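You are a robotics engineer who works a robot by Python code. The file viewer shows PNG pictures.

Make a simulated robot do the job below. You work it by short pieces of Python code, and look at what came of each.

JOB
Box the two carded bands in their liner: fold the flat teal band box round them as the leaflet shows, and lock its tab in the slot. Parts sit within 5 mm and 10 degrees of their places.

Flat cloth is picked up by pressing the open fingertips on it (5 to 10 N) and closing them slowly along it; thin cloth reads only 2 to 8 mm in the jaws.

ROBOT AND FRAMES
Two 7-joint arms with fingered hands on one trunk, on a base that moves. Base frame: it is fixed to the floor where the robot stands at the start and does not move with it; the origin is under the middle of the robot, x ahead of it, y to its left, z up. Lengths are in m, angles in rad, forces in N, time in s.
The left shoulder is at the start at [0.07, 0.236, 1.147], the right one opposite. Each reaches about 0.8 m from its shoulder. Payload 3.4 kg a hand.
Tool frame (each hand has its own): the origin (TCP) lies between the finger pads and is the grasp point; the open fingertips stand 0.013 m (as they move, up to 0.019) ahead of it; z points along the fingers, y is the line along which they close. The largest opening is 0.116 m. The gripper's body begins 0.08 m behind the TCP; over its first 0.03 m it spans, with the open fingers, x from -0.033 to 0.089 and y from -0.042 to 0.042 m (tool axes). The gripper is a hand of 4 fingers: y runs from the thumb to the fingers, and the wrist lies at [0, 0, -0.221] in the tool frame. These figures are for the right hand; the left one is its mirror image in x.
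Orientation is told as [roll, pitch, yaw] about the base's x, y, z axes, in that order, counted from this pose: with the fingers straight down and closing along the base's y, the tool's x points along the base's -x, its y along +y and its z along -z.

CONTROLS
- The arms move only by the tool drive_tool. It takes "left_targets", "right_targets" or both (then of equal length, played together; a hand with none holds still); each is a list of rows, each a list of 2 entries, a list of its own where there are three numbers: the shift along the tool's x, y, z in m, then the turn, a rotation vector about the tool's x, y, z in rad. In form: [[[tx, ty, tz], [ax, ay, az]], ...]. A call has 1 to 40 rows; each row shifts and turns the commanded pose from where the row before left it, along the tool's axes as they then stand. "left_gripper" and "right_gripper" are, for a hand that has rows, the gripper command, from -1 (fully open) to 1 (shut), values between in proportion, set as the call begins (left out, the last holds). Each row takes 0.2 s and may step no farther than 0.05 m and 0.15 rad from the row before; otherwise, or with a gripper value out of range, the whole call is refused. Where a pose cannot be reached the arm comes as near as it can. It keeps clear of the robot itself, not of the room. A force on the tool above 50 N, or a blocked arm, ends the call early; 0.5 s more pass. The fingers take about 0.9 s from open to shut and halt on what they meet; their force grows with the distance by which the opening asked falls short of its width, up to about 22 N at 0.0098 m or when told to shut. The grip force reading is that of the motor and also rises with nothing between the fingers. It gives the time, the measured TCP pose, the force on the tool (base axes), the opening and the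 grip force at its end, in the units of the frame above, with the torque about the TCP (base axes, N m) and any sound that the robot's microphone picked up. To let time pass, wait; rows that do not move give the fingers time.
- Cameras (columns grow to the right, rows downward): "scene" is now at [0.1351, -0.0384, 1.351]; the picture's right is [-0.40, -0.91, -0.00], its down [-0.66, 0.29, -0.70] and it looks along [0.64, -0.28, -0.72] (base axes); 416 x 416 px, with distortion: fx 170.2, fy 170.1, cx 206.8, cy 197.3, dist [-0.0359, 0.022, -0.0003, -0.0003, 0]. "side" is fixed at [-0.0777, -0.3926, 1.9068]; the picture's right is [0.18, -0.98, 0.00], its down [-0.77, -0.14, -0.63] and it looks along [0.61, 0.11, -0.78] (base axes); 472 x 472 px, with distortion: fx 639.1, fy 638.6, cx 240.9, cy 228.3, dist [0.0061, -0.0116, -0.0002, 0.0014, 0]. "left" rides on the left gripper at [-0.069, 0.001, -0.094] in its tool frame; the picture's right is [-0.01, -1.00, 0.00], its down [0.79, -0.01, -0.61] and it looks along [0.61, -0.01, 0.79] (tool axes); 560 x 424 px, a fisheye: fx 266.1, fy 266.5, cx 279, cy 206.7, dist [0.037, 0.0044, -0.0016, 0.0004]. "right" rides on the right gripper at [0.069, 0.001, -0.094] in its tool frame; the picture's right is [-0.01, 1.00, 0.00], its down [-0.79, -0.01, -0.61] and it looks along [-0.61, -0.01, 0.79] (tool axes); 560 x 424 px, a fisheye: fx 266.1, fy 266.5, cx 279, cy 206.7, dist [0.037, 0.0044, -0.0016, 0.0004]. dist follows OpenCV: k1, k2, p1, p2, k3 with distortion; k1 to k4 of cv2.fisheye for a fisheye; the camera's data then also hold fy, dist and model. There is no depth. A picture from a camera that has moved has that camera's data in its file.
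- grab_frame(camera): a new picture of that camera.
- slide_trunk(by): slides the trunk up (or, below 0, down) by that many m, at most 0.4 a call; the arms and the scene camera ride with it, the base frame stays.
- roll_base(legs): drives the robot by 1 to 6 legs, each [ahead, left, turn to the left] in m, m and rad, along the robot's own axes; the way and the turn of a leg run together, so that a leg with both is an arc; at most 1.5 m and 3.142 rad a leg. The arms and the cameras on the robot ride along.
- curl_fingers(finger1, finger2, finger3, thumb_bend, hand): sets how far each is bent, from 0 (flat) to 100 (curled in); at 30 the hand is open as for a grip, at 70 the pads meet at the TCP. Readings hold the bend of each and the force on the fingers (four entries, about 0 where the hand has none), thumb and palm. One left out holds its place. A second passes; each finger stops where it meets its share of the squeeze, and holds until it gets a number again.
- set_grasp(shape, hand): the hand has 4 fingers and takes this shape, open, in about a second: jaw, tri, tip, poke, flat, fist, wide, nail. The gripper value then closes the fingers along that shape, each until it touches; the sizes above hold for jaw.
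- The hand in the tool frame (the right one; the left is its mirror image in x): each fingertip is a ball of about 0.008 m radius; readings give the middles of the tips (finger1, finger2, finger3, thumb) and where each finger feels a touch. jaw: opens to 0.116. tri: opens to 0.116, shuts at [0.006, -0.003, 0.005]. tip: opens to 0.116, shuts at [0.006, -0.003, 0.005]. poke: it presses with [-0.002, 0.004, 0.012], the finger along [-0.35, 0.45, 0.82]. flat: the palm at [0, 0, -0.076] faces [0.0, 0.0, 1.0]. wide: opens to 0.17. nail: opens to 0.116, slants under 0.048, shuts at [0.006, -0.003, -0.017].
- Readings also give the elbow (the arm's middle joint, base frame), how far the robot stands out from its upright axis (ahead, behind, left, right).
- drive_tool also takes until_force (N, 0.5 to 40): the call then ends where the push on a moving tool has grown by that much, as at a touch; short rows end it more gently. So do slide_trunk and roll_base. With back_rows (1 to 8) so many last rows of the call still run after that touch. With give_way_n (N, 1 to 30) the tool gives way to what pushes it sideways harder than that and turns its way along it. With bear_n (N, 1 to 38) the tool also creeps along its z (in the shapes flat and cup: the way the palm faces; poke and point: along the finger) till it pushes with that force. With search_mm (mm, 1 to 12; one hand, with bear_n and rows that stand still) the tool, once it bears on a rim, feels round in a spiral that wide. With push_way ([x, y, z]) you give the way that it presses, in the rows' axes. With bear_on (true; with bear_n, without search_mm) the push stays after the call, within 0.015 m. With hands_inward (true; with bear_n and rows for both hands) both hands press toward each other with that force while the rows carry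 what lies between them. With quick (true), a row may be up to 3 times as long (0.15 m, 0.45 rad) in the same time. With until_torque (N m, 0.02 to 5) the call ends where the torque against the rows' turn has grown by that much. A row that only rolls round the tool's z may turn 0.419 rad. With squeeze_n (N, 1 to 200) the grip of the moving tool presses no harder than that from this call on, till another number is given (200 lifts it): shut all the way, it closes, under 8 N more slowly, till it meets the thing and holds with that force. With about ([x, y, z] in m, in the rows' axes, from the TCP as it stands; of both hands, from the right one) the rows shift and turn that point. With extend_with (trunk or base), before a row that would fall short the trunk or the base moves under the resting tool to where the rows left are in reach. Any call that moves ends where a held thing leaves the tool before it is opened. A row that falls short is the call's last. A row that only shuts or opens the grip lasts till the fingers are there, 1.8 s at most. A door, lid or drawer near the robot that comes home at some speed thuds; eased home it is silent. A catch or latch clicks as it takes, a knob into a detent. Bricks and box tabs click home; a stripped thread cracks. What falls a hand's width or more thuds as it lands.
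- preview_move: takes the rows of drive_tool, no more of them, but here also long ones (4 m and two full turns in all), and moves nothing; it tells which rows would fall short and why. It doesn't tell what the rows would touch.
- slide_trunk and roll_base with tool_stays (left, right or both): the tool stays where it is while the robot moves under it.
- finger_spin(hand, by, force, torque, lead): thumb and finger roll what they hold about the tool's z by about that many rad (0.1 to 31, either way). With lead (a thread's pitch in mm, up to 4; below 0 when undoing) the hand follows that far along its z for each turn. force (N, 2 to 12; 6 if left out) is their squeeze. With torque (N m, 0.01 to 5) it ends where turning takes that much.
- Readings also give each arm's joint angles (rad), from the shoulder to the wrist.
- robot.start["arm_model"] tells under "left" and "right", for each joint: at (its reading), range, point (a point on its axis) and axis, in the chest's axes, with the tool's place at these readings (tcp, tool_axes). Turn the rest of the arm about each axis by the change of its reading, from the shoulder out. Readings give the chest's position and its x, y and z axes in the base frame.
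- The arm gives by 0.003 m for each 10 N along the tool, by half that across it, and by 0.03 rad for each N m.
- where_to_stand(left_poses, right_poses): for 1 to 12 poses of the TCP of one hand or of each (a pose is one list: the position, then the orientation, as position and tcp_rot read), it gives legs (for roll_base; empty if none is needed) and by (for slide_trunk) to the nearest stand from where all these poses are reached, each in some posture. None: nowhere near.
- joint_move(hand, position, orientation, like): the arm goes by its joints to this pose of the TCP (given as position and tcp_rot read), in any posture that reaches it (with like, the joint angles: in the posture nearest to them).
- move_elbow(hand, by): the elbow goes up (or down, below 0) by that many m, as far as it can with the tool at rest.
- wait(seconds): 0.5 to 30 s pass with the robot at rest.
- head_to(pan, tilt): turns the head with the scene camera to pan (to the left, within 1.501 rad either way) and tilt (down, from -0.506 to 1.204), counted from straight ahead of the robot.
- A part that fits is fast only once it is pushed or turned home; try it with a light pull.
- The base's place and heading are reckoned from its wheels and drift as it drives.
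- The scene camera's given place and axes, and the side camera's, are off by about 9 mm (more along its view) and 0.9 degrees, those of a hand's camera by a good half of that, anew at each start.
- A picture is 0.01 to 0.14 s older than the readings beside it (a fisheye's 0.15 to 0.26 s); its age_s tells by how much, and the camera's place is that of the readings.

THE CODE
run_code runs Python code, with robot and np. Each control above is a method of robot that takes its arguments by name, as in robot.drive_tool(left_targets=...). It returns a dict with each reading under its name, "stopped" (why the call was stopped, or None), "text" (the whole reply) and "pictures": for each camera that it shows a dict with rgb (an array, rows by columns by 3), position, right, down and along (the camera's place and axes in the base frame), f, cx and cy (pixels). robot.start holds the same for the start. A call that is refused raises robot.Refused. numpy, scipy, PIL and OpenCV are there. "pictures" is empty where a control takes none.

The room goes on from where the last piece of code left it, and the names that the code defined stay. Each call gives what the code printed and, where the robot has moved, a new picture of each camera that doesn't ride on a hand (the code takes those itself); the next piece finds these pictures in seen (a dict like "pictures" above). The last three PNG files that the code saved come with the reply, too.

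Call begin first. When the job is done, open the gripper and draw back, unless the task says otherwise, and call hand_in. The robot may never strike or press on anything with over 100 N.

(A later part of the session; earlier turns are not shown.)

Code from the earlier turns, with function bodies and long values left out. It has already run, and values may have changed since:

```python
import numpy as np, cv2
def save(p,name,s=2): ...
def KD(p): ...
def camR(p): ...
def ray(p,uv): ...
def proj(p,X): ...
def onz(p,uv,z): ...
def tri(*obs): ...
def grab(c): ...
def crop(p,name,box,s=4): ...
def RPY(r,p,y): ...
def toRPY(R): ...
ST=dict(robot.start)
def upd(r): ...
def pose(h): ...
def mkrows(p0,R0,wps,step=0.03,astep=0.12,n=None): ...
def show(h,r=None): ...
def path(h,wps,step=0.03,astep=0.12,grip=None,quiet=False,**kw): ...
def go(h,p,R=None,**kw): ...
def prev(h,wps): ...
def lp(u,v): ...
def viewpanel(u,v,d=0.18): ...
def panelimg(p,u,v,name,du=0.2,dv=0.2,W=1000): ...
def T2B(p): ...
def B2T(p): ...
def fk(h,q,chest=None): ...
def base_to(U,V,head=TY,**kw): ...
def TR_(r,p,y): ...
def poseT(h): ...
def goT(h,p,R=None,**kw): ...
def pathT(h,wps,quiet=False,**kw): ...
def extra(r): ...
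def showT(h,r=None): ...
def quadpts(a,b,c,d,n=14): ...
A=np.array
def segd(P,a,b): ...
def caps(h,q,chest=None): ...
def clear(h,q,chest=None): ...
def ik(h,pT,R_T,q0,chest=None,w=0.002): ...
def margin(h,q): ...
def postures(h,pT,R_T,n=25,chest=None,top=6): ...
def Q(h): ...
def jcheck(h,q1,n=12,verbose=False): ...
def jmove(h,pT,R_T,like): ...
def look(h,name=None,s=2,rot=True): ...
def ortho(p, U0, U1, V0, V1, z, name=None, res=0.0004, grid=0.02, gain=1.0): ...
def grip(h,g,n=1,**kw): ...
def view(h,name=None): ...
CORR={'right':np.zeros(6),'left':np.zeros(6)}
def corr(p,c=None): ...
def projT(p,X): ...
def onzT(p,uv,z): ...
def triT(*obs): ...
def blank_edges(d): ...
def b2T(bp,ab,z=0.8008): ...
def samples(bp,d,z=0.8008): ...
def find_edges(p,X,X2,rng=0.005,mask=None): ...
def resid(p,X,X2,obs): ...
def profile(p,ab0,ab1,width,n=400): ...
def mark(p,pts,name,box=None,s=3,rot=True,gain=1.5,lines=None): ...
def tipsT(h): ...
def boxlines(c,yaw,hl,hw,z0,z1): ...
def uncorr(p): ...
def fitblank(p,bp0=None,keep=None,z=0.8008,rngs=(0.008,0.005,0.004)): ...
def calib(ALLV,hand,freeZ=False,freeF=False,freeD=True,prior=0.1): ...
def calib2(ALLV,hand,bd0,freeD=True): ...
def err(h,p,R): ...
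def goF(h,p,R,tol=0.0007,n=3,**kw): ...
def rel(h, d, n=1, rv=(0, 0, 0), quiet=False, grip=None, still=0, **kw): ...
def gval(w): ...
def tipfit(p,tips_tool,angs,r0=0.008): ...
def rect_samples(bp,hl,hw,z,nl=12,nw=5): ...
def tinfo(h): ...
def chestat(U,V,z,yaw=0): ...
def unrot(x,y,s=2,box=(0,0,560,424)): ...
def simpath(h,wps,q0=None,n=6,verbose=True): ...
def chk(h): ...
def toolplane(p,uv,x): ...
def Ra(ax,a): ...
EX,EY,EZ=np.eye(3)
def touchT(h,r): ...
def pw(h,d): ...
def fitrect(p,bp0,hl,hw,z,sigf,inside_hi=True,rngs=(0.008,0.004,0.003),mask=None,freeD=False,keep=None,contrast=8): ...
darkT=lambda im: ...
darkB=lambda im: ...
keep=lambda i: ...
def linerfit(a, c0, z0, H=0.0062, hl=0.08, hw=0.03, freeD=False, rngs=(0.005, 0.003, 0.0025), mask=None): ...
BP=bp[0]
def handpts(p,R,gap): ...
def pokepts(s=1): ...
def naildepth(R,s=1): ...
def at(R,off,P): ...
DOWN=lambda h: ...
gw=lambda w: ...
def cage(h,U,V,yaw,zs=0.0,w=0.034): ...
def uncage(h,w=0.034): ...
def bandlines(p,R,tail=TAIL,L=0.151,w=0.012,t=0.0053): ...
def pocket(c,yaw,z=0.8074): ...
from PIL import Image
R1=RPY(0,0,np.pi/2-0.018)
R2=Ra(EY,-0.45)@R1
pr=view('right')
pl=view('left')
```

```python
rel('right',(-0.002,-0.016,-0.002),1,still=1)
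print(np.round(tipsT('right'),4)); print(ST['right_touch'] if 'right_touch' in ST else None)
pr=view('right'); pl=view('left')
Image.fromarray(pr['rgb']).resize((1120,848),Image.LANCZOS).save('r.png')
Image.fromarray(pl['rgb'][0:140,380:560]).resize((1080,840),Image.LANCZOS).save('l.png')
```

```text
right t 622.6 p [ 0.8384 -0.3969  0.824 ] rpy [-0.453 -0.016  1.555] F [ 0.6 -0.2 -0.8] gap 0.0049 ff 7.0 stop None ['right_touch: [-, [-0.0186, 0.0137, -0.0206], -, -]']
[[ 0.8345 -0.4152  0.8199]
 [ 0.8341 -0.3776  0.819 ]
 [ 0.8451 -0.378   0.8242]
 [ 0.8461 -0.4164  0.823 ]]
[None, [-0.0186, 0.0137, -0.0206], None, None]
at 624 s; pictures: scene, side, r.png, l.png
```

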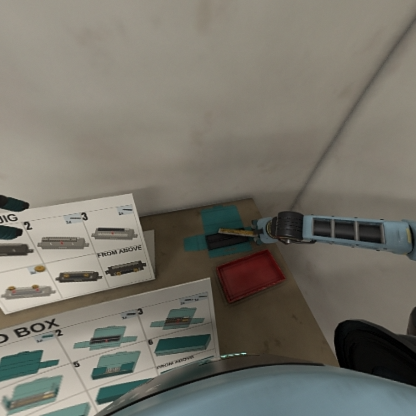

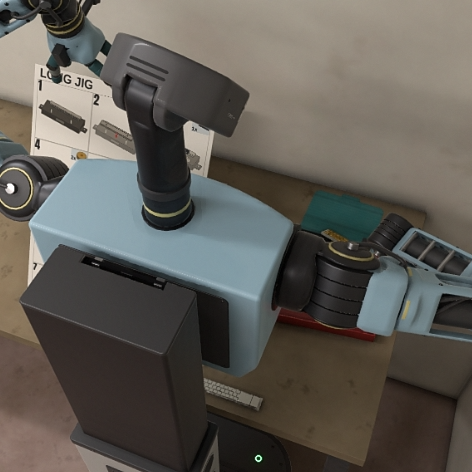

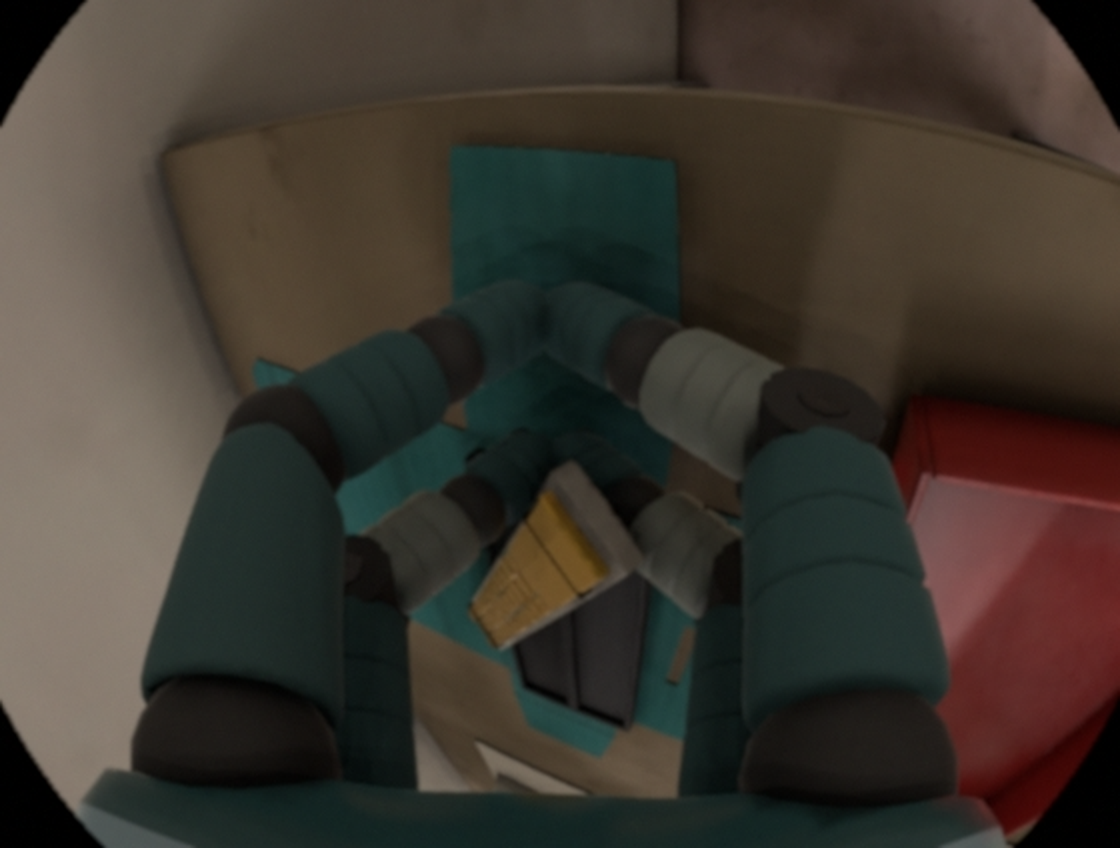

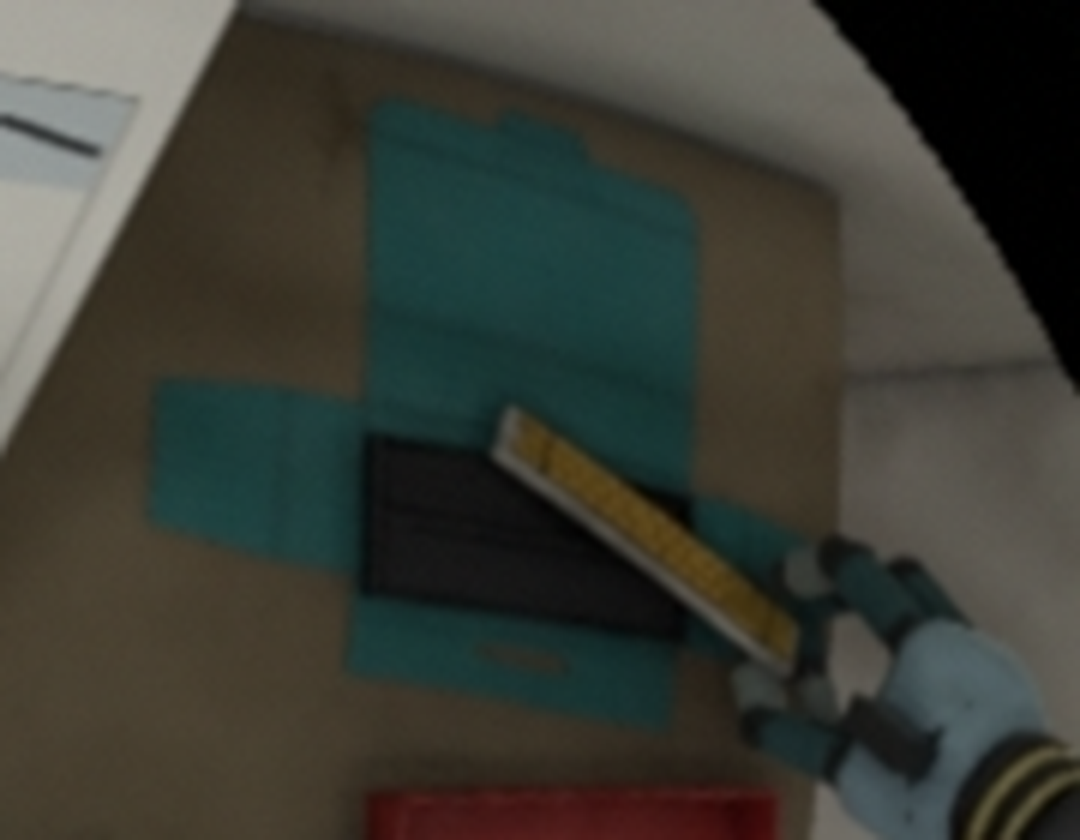

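```python
rel('right',(0.003,0,-0.006),3,until_force=3)
print(np.round(tipsT('right'),4))
# roll the finger under the band's end
p0,R0=poseT('right'); t=tipsT('right'); off=R0.T@(t[1]-p0)
R3=Ra(EX,-0.35)@R0
print(np.round(R3,2))
goT('right',t[1]-R3@off+A([0,-0.003,0]),R3,step=0.003,astep=0.05,until_force=4)
print(np.round(tipsT('right'),4)); print(ST['right_touch'] if 'right_touch' in ST else None)
pr=view('right'); pl=view('left')
Image.fromarray(pr['rgb']).resize((1120,848),Image.LANCZOS).save('r.png')
Image.fromarray(pl['rgb'][0:140,380:560]).resize((1080,840),Image.LANCZOS).save('l.png')
```

```text
right t 624.6 p [ 0.8433 -0.3955  0.8174] rpy [-0.451 -0.016  1.556] F [-0.2 -0.6 -0.5] gap 0.0049 ff 7.1 stop None []
[[ 0.8394 -0.4138  0.8133]
 [ 0.839  -0.3761  0.8124]
 [ 0.85   -0.3766  0.8176]
 [ 0.851  -0.415   0.8164]]
[[-0.01 -0.9   0.44]
 [-0.94 -0.13 -0.3 ]
 [ 0.33 -0.42 -0.85]]
right t 626.5 p [ 0.8435 -0.395   0.8239] rpy [-0.459  0.339  1.553] F [ 0.3 -0.3 -0.3] gap 0.0049 ff 7.1 stop None ['right_touch: [-, [-0.0159, 0.0146, -0.0221], -, -]']
[[ 0.8396 -0.4136  0.8264]
 [ 0.8393 -0.3786  0.8125]
 [ 0.8502 -0.3773  0.8175]
 [ 0.8512 -0.4137  0.8298]]
[None, [-0.0159, 0.0146, -0.0221], None, None]
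at 628 s; pictures: scene, side, r.png, l.png
```

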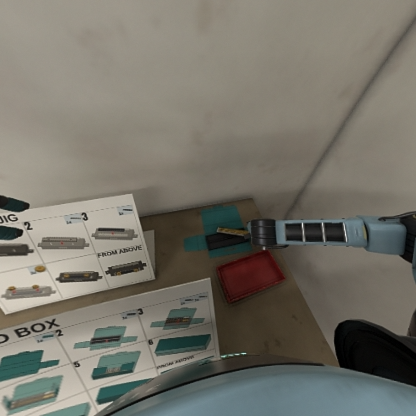

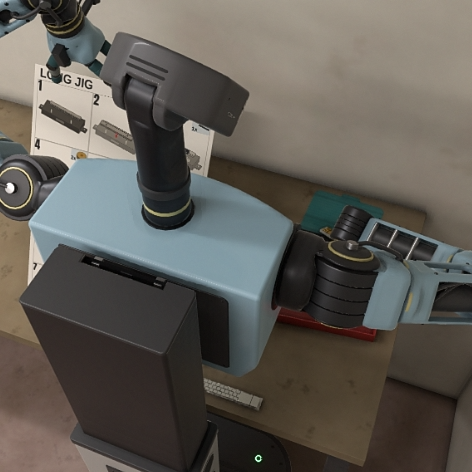

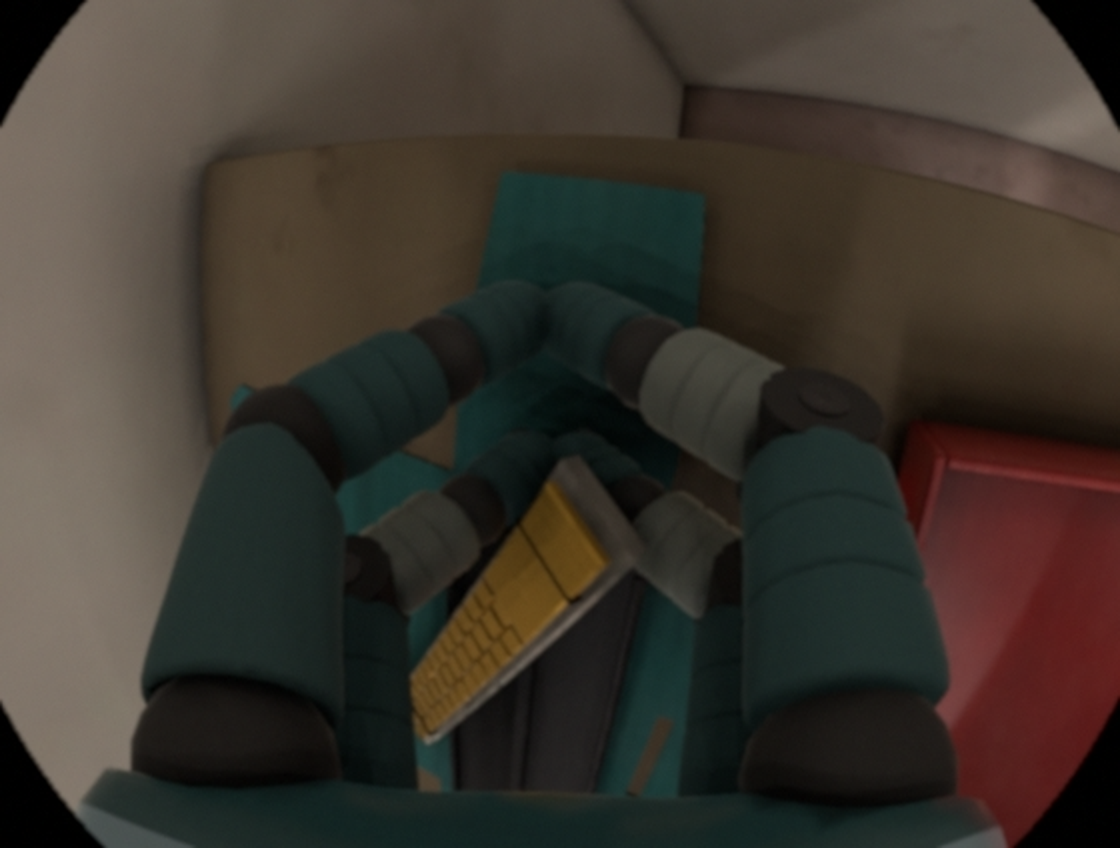

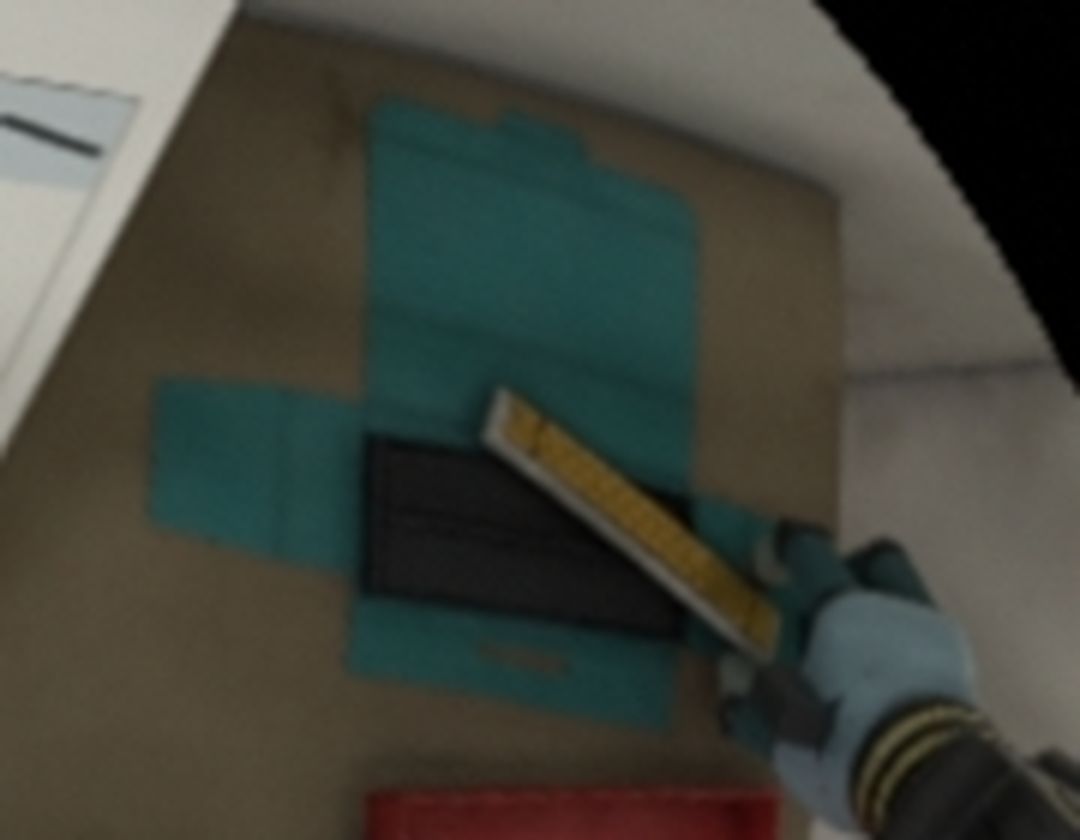

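```python
def L6(x,y): return (380+(x+0.5)/6-0.5,(y+0.5)/6-0.5)
def R2(x,y): return ((x+0.5)/2-0.5,(y+0.5)/2-0.5)
for nm,a,b in [('tail back',R2(411,680),L6(505,390)),('tail front',R2(428,740),L6(487,433)),('clasp back',R2(552,480),L6(781,615)),('clasp front',R2(610,568),L6(768,655))]:
    print(nm,triT((pr,a),(pl,b)))
```

```text
tail back (array([ 0.9014, -0.2563,  0.8056]), [0.0003, 0.0003])
tail front (array([ 0.8825, -0.2406,  0.8172]), [0.0016, 0.0016])
clasp back (array([ 0.8381, -0.3841,  0.8346]), [0.0002, 0.0002])
clasp front (array([ 0.8208, -0.3724,  0.8405]), [0.0004, 0.0004])
at 628 s; pictures: none, as the robot has not moved
```

```python
rel('right',(-0.006,-0.046,0.0),1,still=1)
print(np.round(tipsT('right'),4)); print(ST['right_touch'] if 'right_touch' in ST else None)
pr=view('right'); pl=view('left')
Image.fromarray(pr['rgb']).resize((1120,848),Image.LANCZOS).save('r.png')
Image.fromarray(pl['rgb'][0:140,380:560]).resize((1080,840),Image.LANCZOS).save('l.png')
```

```text
right t 628.5 p [ 0.8352 -0.4423  0.8221] rpy [-0.457  0.339  1.556] F [-1.2 -0.5  2. ] gap 0.0 ff 3.8 stop None ['right_touch: [-, [-0.0225, 0.0036, 0.0112], -, -]']
[[ 0.8322 -0.4619  0.8221]
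 [ 0.8324 -0.4259  0.8104]
 [ 0.8431 -0.4251  0.8136]
 [ 0.8439 -0.4609  0.8277]]
[None, [-0.0225, 0.0036, 0.0112], None, None]
at 630 s; pictures: scene, side, r.png, l.png
```

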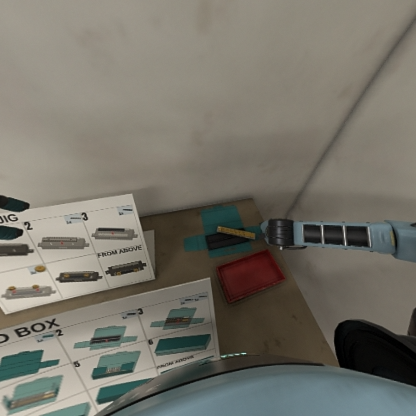

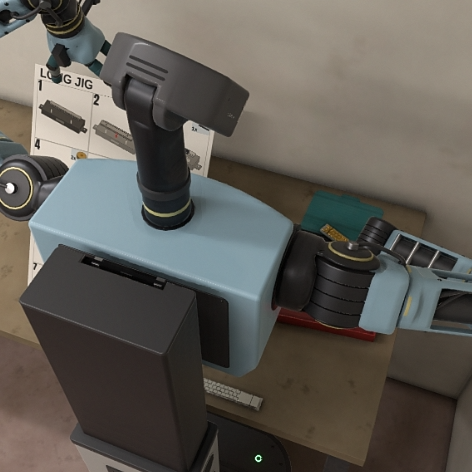

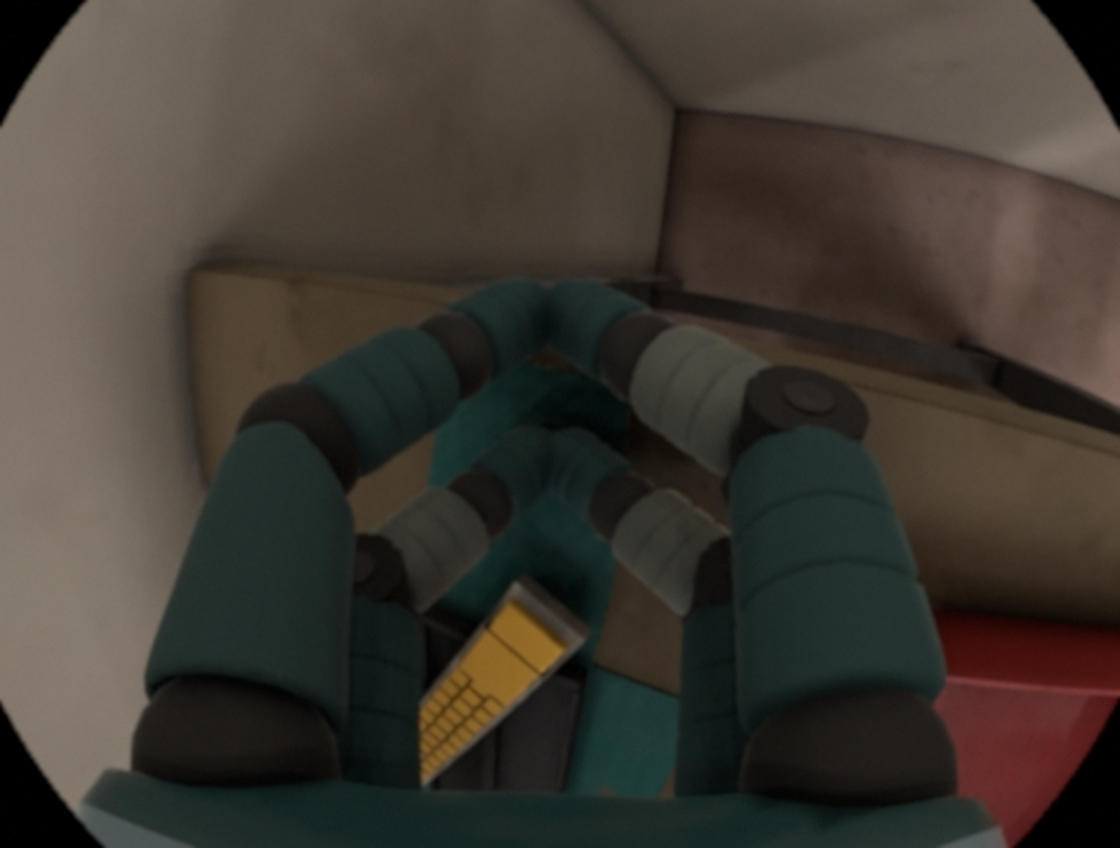

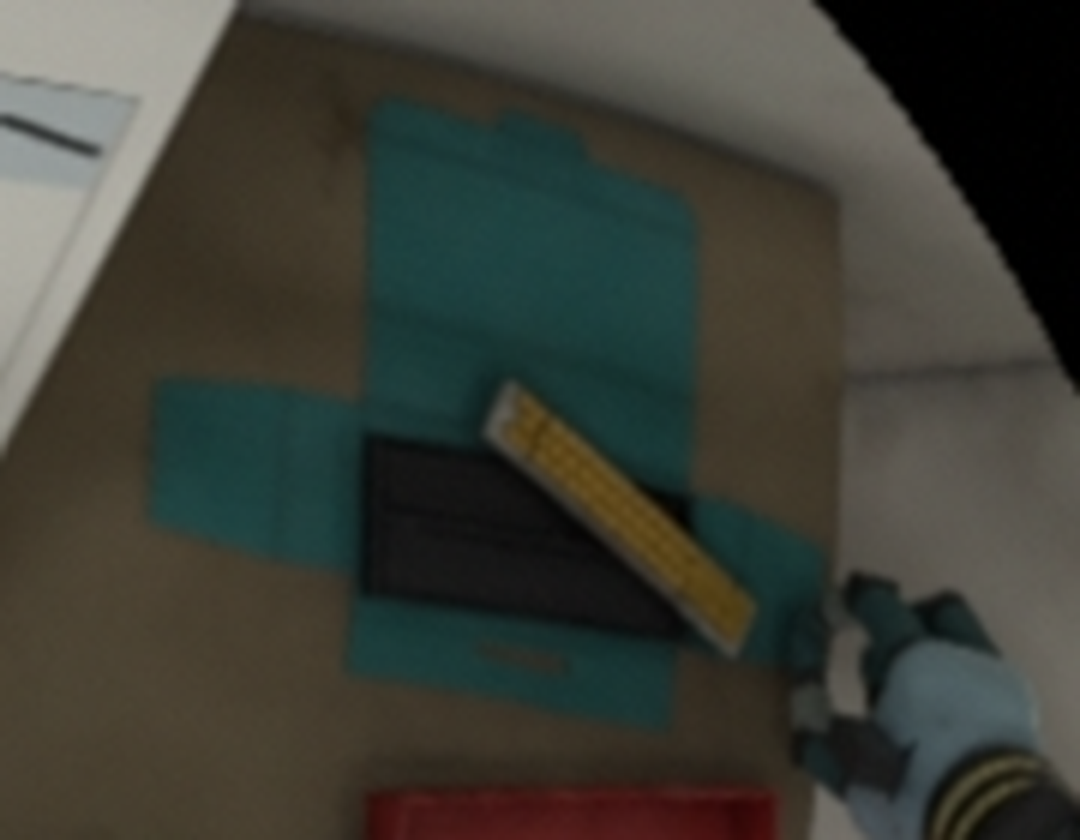

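```python
rel('right',(0,0,0.06),4)
Rv=RPY(0,0,np.pi/2)
goT('right',A([0.855,-0.315,0.885]),Rv,grip=-1,squeeze_n=200)
robot.wait(seconds=0.5)
pr=view('right')
Image.fromarray(pr['rgb']).resize((1120,848),Image.LANCZOS).save('r.png')
ortho(pr,0.77,0.95,-0.42,-0.17,0.8127,'o.png',res=0.00025,gain=1.6)
```

```text
right t 630.8 p [ 0.8355 -0.4406  0.8824] rpy [-0.457  0.339  1.555] F [-0.4  0.4  0.4] gap 0.0 ff 6.5 stop None []
right t 632.4 p [ 0.8573 -0.3136  0.8838] rpy [-0.001 -0.002  1.568] F [ 0.4 -0.2  0.6] gap 0.1156 ff 0.0 stop None []
at 633 s; pictures: scene, side, r.png, o.png
```

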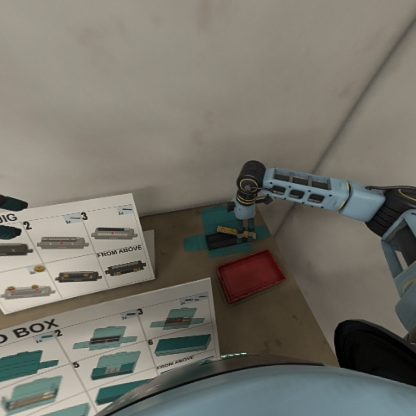

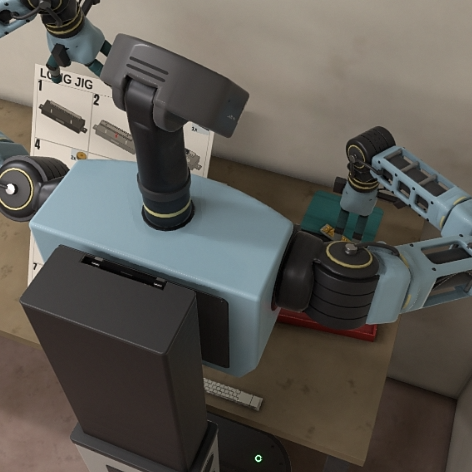

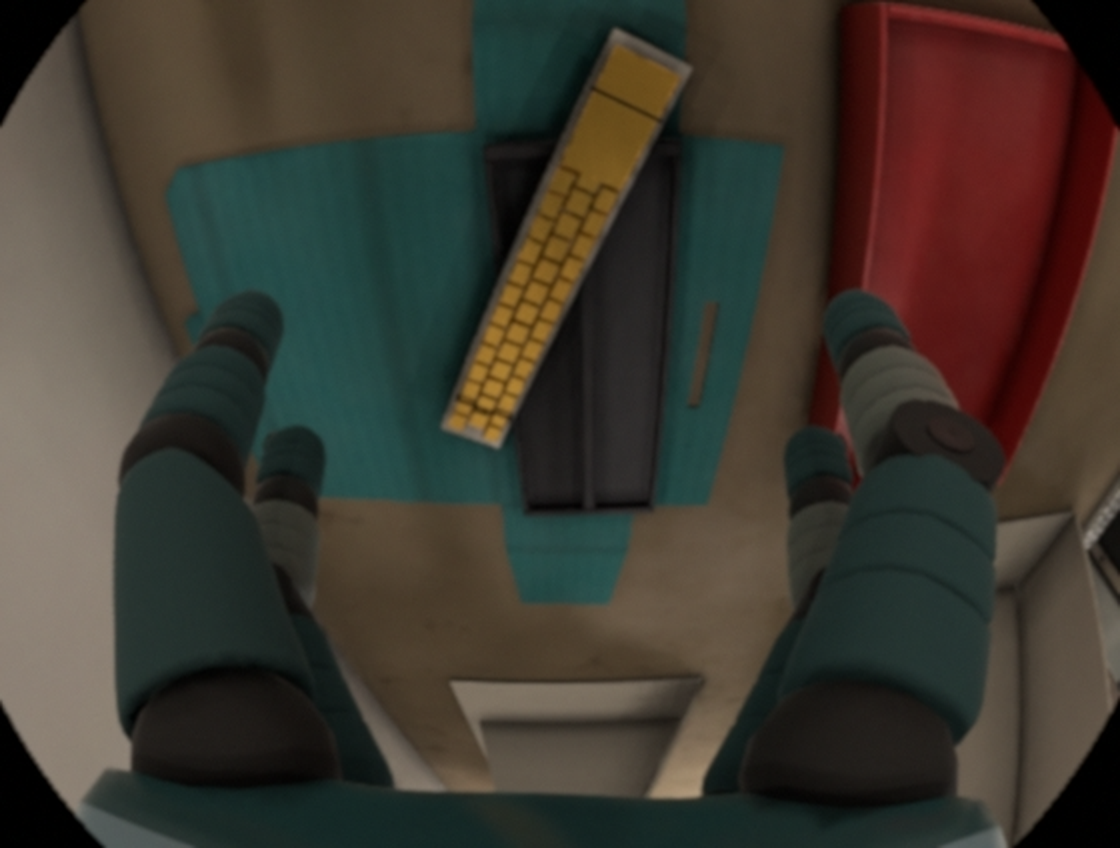

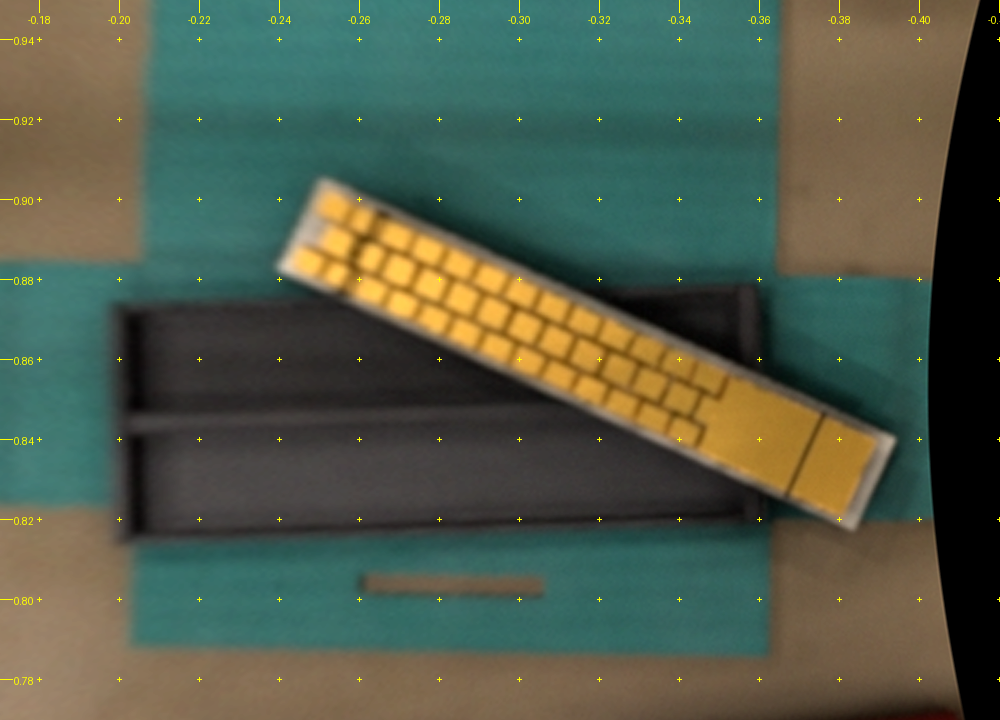

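```python
print(pr.keys()); print(pr['position'], B2T(pr['position']) if callable(B2T) else None)
print(poseT('right'))
try:
    print(fitblank(pr,BP))
except Exception as e: print('err',e)
ortho(pr,0.77,1.03,-0.42,-0.10,0.8008,'o.png',res=0.0003,gain=1.6)
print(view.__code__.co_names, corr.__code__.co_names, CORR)
```

```text
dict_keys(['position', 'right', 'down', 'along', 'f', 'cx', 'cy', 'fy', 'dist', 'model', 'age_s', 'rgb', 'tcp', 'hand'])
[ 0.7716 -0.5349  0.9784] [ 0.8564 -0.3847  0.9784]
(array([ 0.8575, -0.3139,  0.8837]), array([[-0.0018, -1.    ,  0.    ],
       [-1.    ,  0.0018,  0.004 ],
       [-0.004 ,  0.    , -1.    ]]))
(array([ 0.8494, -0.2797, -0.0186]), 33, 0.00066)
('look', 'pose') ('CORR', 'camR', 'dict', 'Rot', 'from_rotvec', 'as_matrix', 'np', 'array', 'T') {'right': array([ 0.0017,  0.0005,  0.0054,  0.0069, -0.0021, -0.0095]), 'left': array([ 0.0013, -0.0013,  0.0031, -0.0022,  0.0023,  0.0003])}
at 633 s; pictures: o.png
```

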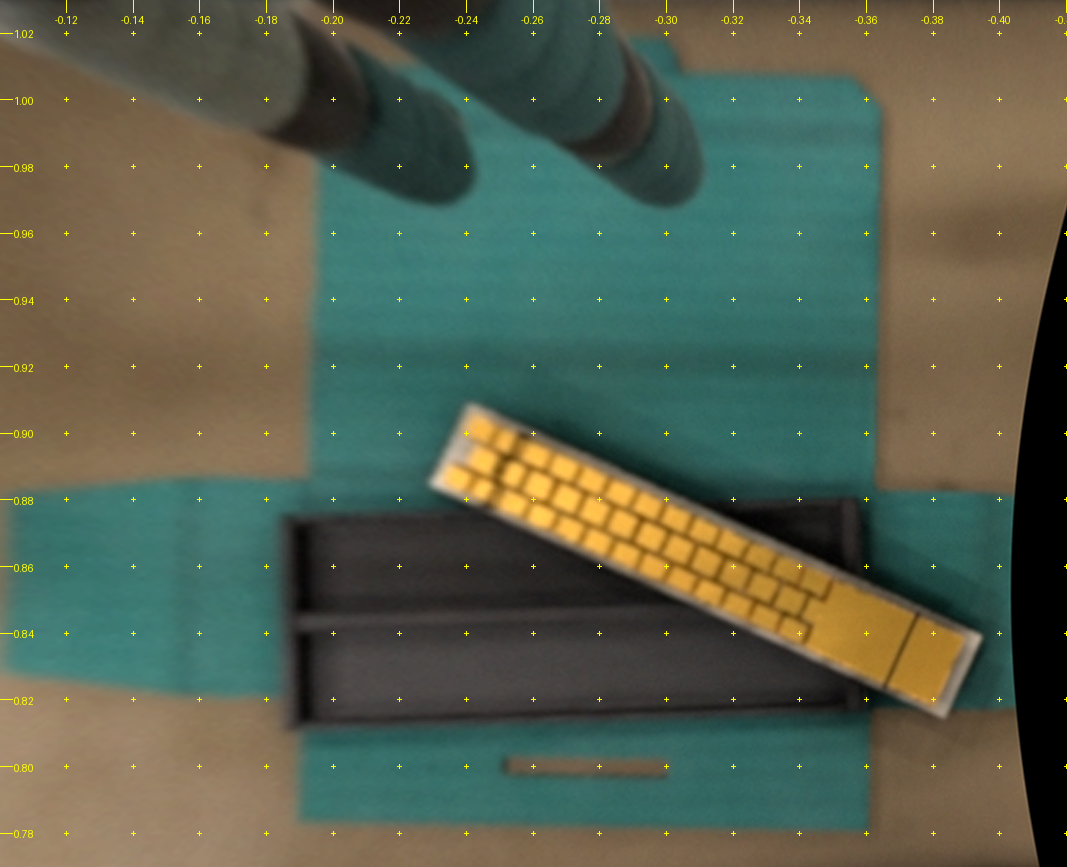

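```python
def cv(h): return corr(view(h))
pr=cv('right')
print(fitblank(pr,BP))
ortho(pr,0.77,0.95,-0.42,-0.17,0.8127,'o.png',res=0.00025,gain=1.6)
ortho(pr,0.77,0.95,-0.42,-0.17,0.8074,'o2.png',res=0.00025,gain=2.6)
```

```text
(array([ 0.8507, -0.2773, -0.0134]), 60, 0.00025)
at 634 s; pictures: scene, side, o.png, o2.png
```

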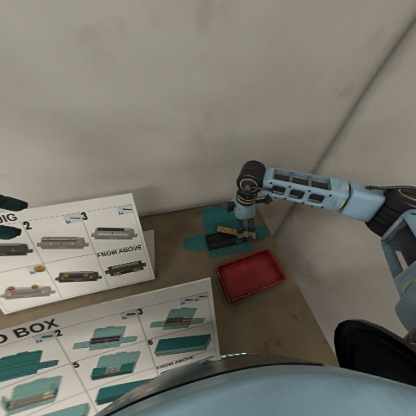

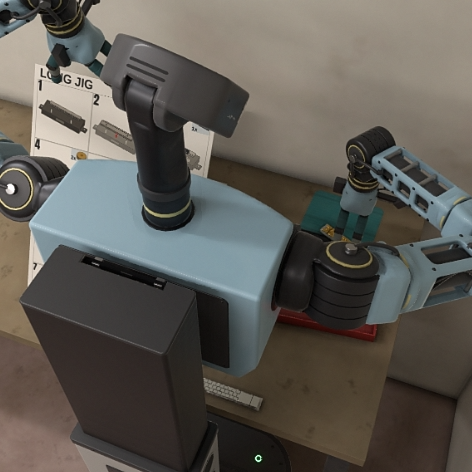

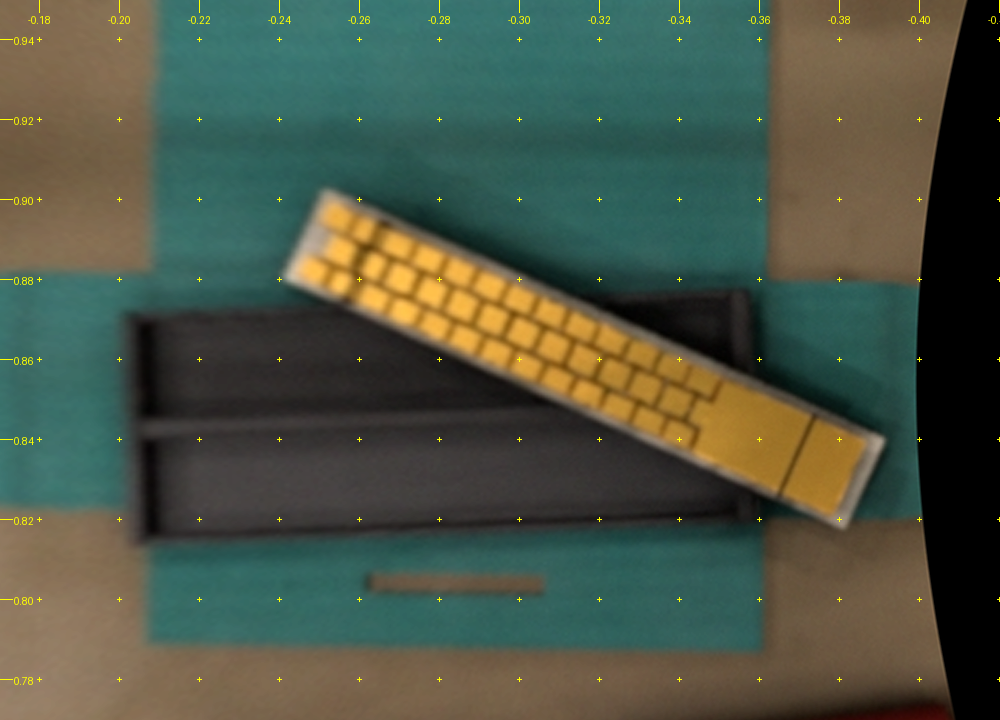

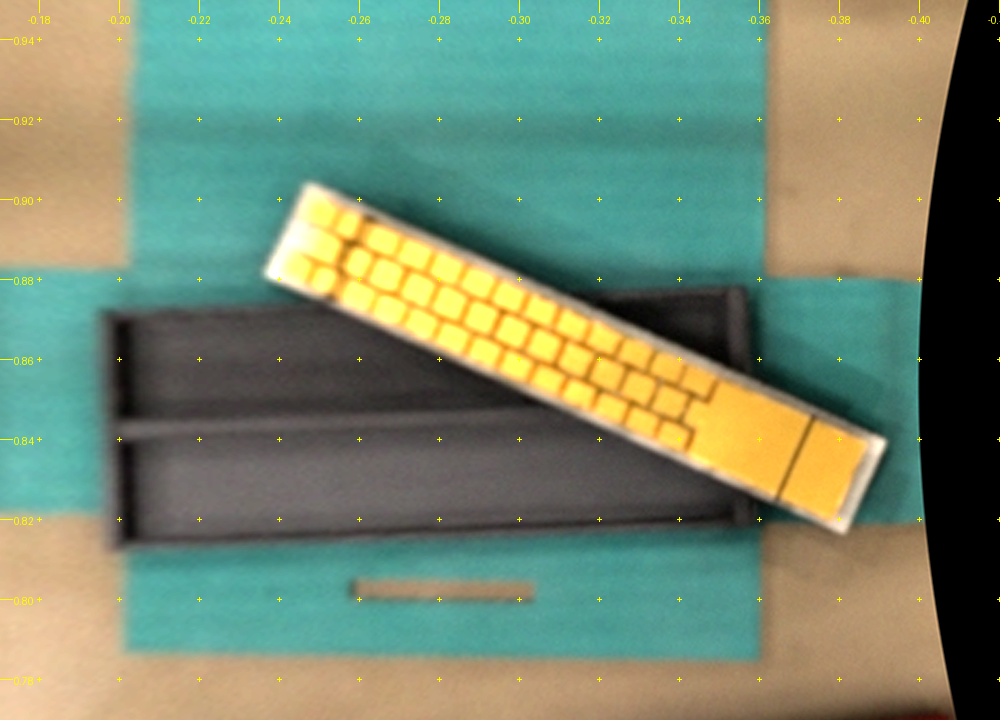

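```python
C0=A([0.8605,-0.3163]); Y0=-0.420
Rb=RPY(0,0,np.pi/2+Y0)
goT('right',A([*C0,0.850]),Rb,grip=gval(0.036))
goF('right',A([*C0,0.830]),Rb,step=0.004)
goF('right',A([*C0,0.8232]),Rb,step=0.002,until_force=3)
grip('right',gval(0.0235),4)
print(np.round(tipsT('right'),4),ST.get('right_touch'))
pr=cv('right')
Image.fromarray(pr['rgb']).resize((1120,848),Image.LANCZOS).save('r.png')
```

```text
right t 635.3 p [ 0.8609 -0.3168  0.8525] rpy [-0.002  0.004  1.148] F [ 0.9  1.3 -0.4] gap 0.0388 ff 5.7 stop None []
right t 638.7 p [ 0.8583 -0.3161  0.8311] rpy [-0.007  0.005  1.149] F [ 0.4 -0.4  0.4] gap 0.0365 ff 0.0 stop None []
right t 641.7 p [ 0.862  -0.3151  0.824 ] rpy [ 0.005 -0.003  1.149] F [-0.2  0.5  4.4] gap 0.0334 ff 0.0 stop None ['right_touch: [-, [-0.0225, 0.0287, 0.0149], -, [0.022, -0.0276, 0.0133]]']
right t 642.9 p [ 0.8609 -0.317   0.8214] rpy [ 0.007 -0.002  1.149] F [ 1.1 -0.1  2.6] gap 0.0247 ff 0.0 stop stopped in row 4 (right hand): the held thing left the tool; the commanded pose is now the measured one ['left_mean force: [0.03, -0.05, 0.26]', 'right_mean force: [0.08, -0.47, 3.46]', 'right_touch: [-, [-0.0144, 0.0198, 0.0129], -, [0.0143, -0.0228, 0.0138]]', 'stopped in row 4 (right hand): the held thing left the tool; the commanded pose is now the measured one']
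[[ 0.8355 -0.3261  0.817 ]
 [ 0.8512 -0.2924  0.8176]
 [ 0.8868 -0.3077  0.8162]
 [ 0.8714 -0.3425  0.8171]] [None, [-0.0144, 0.0198, 0.0129], None, [0.0143, -0.0228, 0.0138]]
at 643 s; pictures: scene, side, r.png
```

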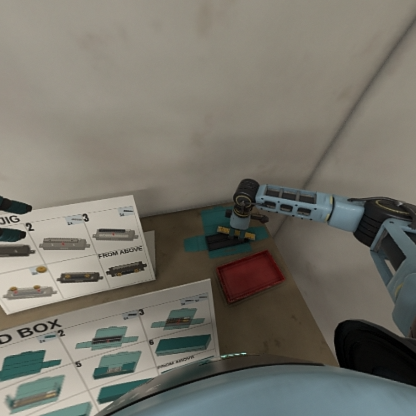

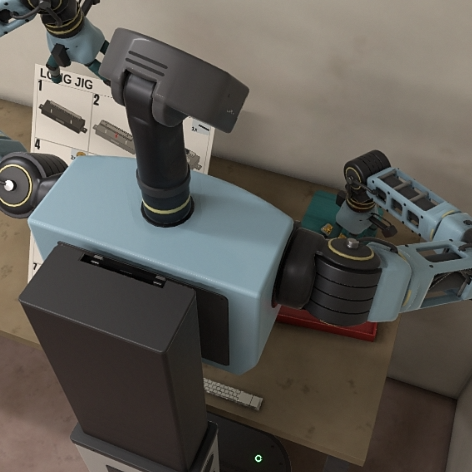

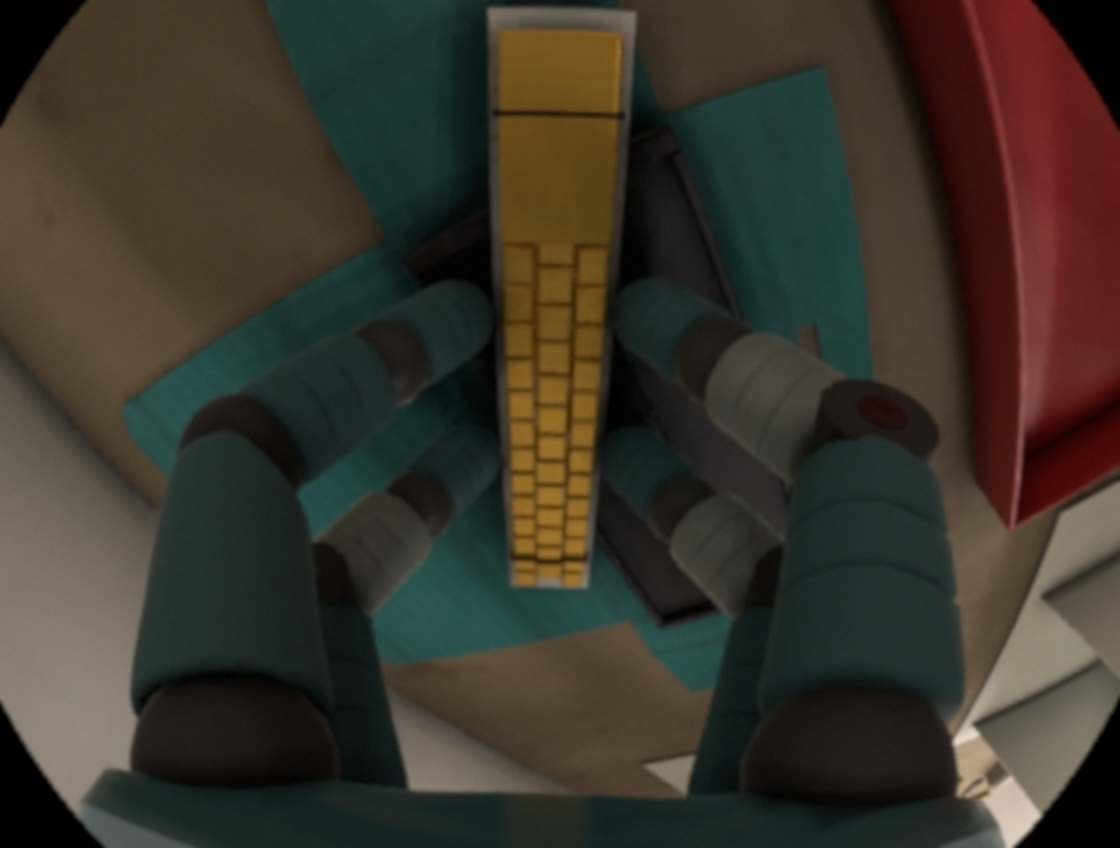

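```python
def st(h,r=None):
    r=robot.wait(seconds=0.5); upd(r)
    p,R=poseT(h)
    print(h,'p',np.round(p,4),'meanF',np.round(B2T(A(r[h+'_mean force'])),2),'gap',r[h+'_finger_gap'],'ff',r[h+'_finger_force'],'fingerF',r[h+'_finger forces'],'touch',r.get(h+'_touch'))
    return r
rel('right',(0,0,0.002),2)
r=st('right'); print(np.round(tipsT('right'),4))
grip('right',gval(0.0205),5,squeeze_n=1.5)
r=st('right'); print(np.round(tipsT('right'),4))
```

```text
right t 644.3 p [ 0.8594 -0.3164  0.8244] rpy [ 0.005 -0.002  1.149] F [-0.1 -0.6  0.1] gap 0.0237 ff 0.1 stop None []
right p [ 0.8595 -0.3164  0.8244] meanF [-0.02 -0.11 -0.14] gap 0.0227 ff 0.0 fingerF [0.1, 0.0, 0.0, 0.1, 0.1, 0.1] touch None
[[ 0.834  -0.3254  0.82  ]
 [ 0.8481 -0.2907  0.8205]
 [ 0.8854 -0.307   0.8192]
 [ 0.8689 -0.342   0.8189]]
right t 646.0 p [ 0.8595 -0.3164  0.8245] rpy [ 0.005 -0.002  1.149] F [-0.  -0.4 -0.7] gap 0.0199 ff 0.0 stop None ['left_mean force: [-0.2, 0.04, -0.09]', 'right_mean force: [0.02, -0.09, 0.59]']
right p [ 0.8595 -0.3164  0.8245] meanF [-0.11 -0.15  0.73] gap 0.0199 ff 0.0 fingerF [0.1, 0.2, 0.2, 0.1, 0.1, 0.0] touch None
[[ 0.8347 -0.3259  0.819 ]
 [ 0.8506 -0.2921  0.8196]
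 [ 0.8835 -0.3064  0.8194]
 [ 0.8687 -0.3405  0.82  ]]
at 647 s; pictures: scene, side
```

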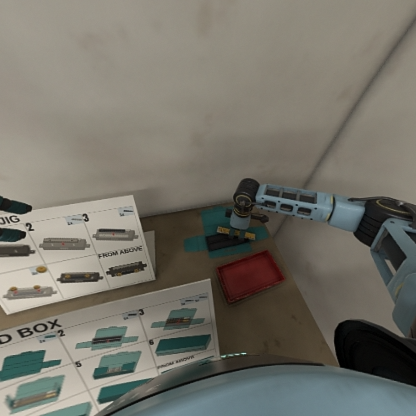

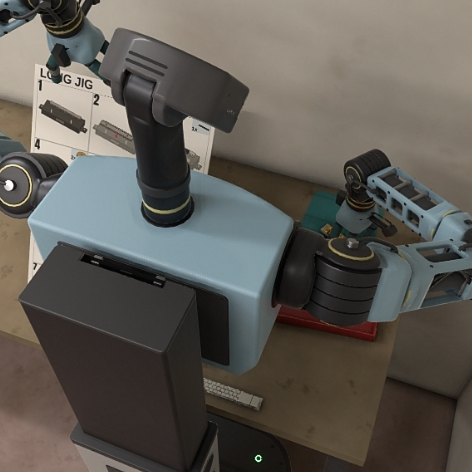

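```python
rel('right',(-0.011,0,0),6,rv=(0,0,0.12),until_force=3)
r=st('right'); print(np.round(tipsT('right'),4))
pr=cv('right')
Image.fromarray(pr['rgb']).resize((1120,848),Image.LANCZOS).save('r.png')
ortho(pr,0.77,0.95,-0.42,-0.17,0.8074,'o2.png',res=0.00025,gain=2.0)
```

```text
right t 648.1 p [ 0.85   -0.3171  0.8233] rpy [0.005 0.    1.267] F [ 0.3 -0.2  0. ] gap 0.0206 ff 0.1 stop None ['right_touch: [-, -, [-0.0194, -0.0129, 0.0086], -]']
right p [ 0.8501 -0.3169  0.8235] meanF [-0.11 -0.04  0.38] gap 0.0202 ff 0.2 fingerF [0.2, 0.2, 0.4, 0.1, 0.1, 0.1] touch [None, None, [-0.0192, -0.0118, 0.0088], None]
[[ 0.8266 -0.3292  0.818 ]
 [ 0.8385 -0.2939  0.8186]
 [ 0.8728 -0.304   0.8182]
 [ 0.8616 -0.3406  0.8184]]
at 649 s; pictures: scene, side, r.png, o2.png
```

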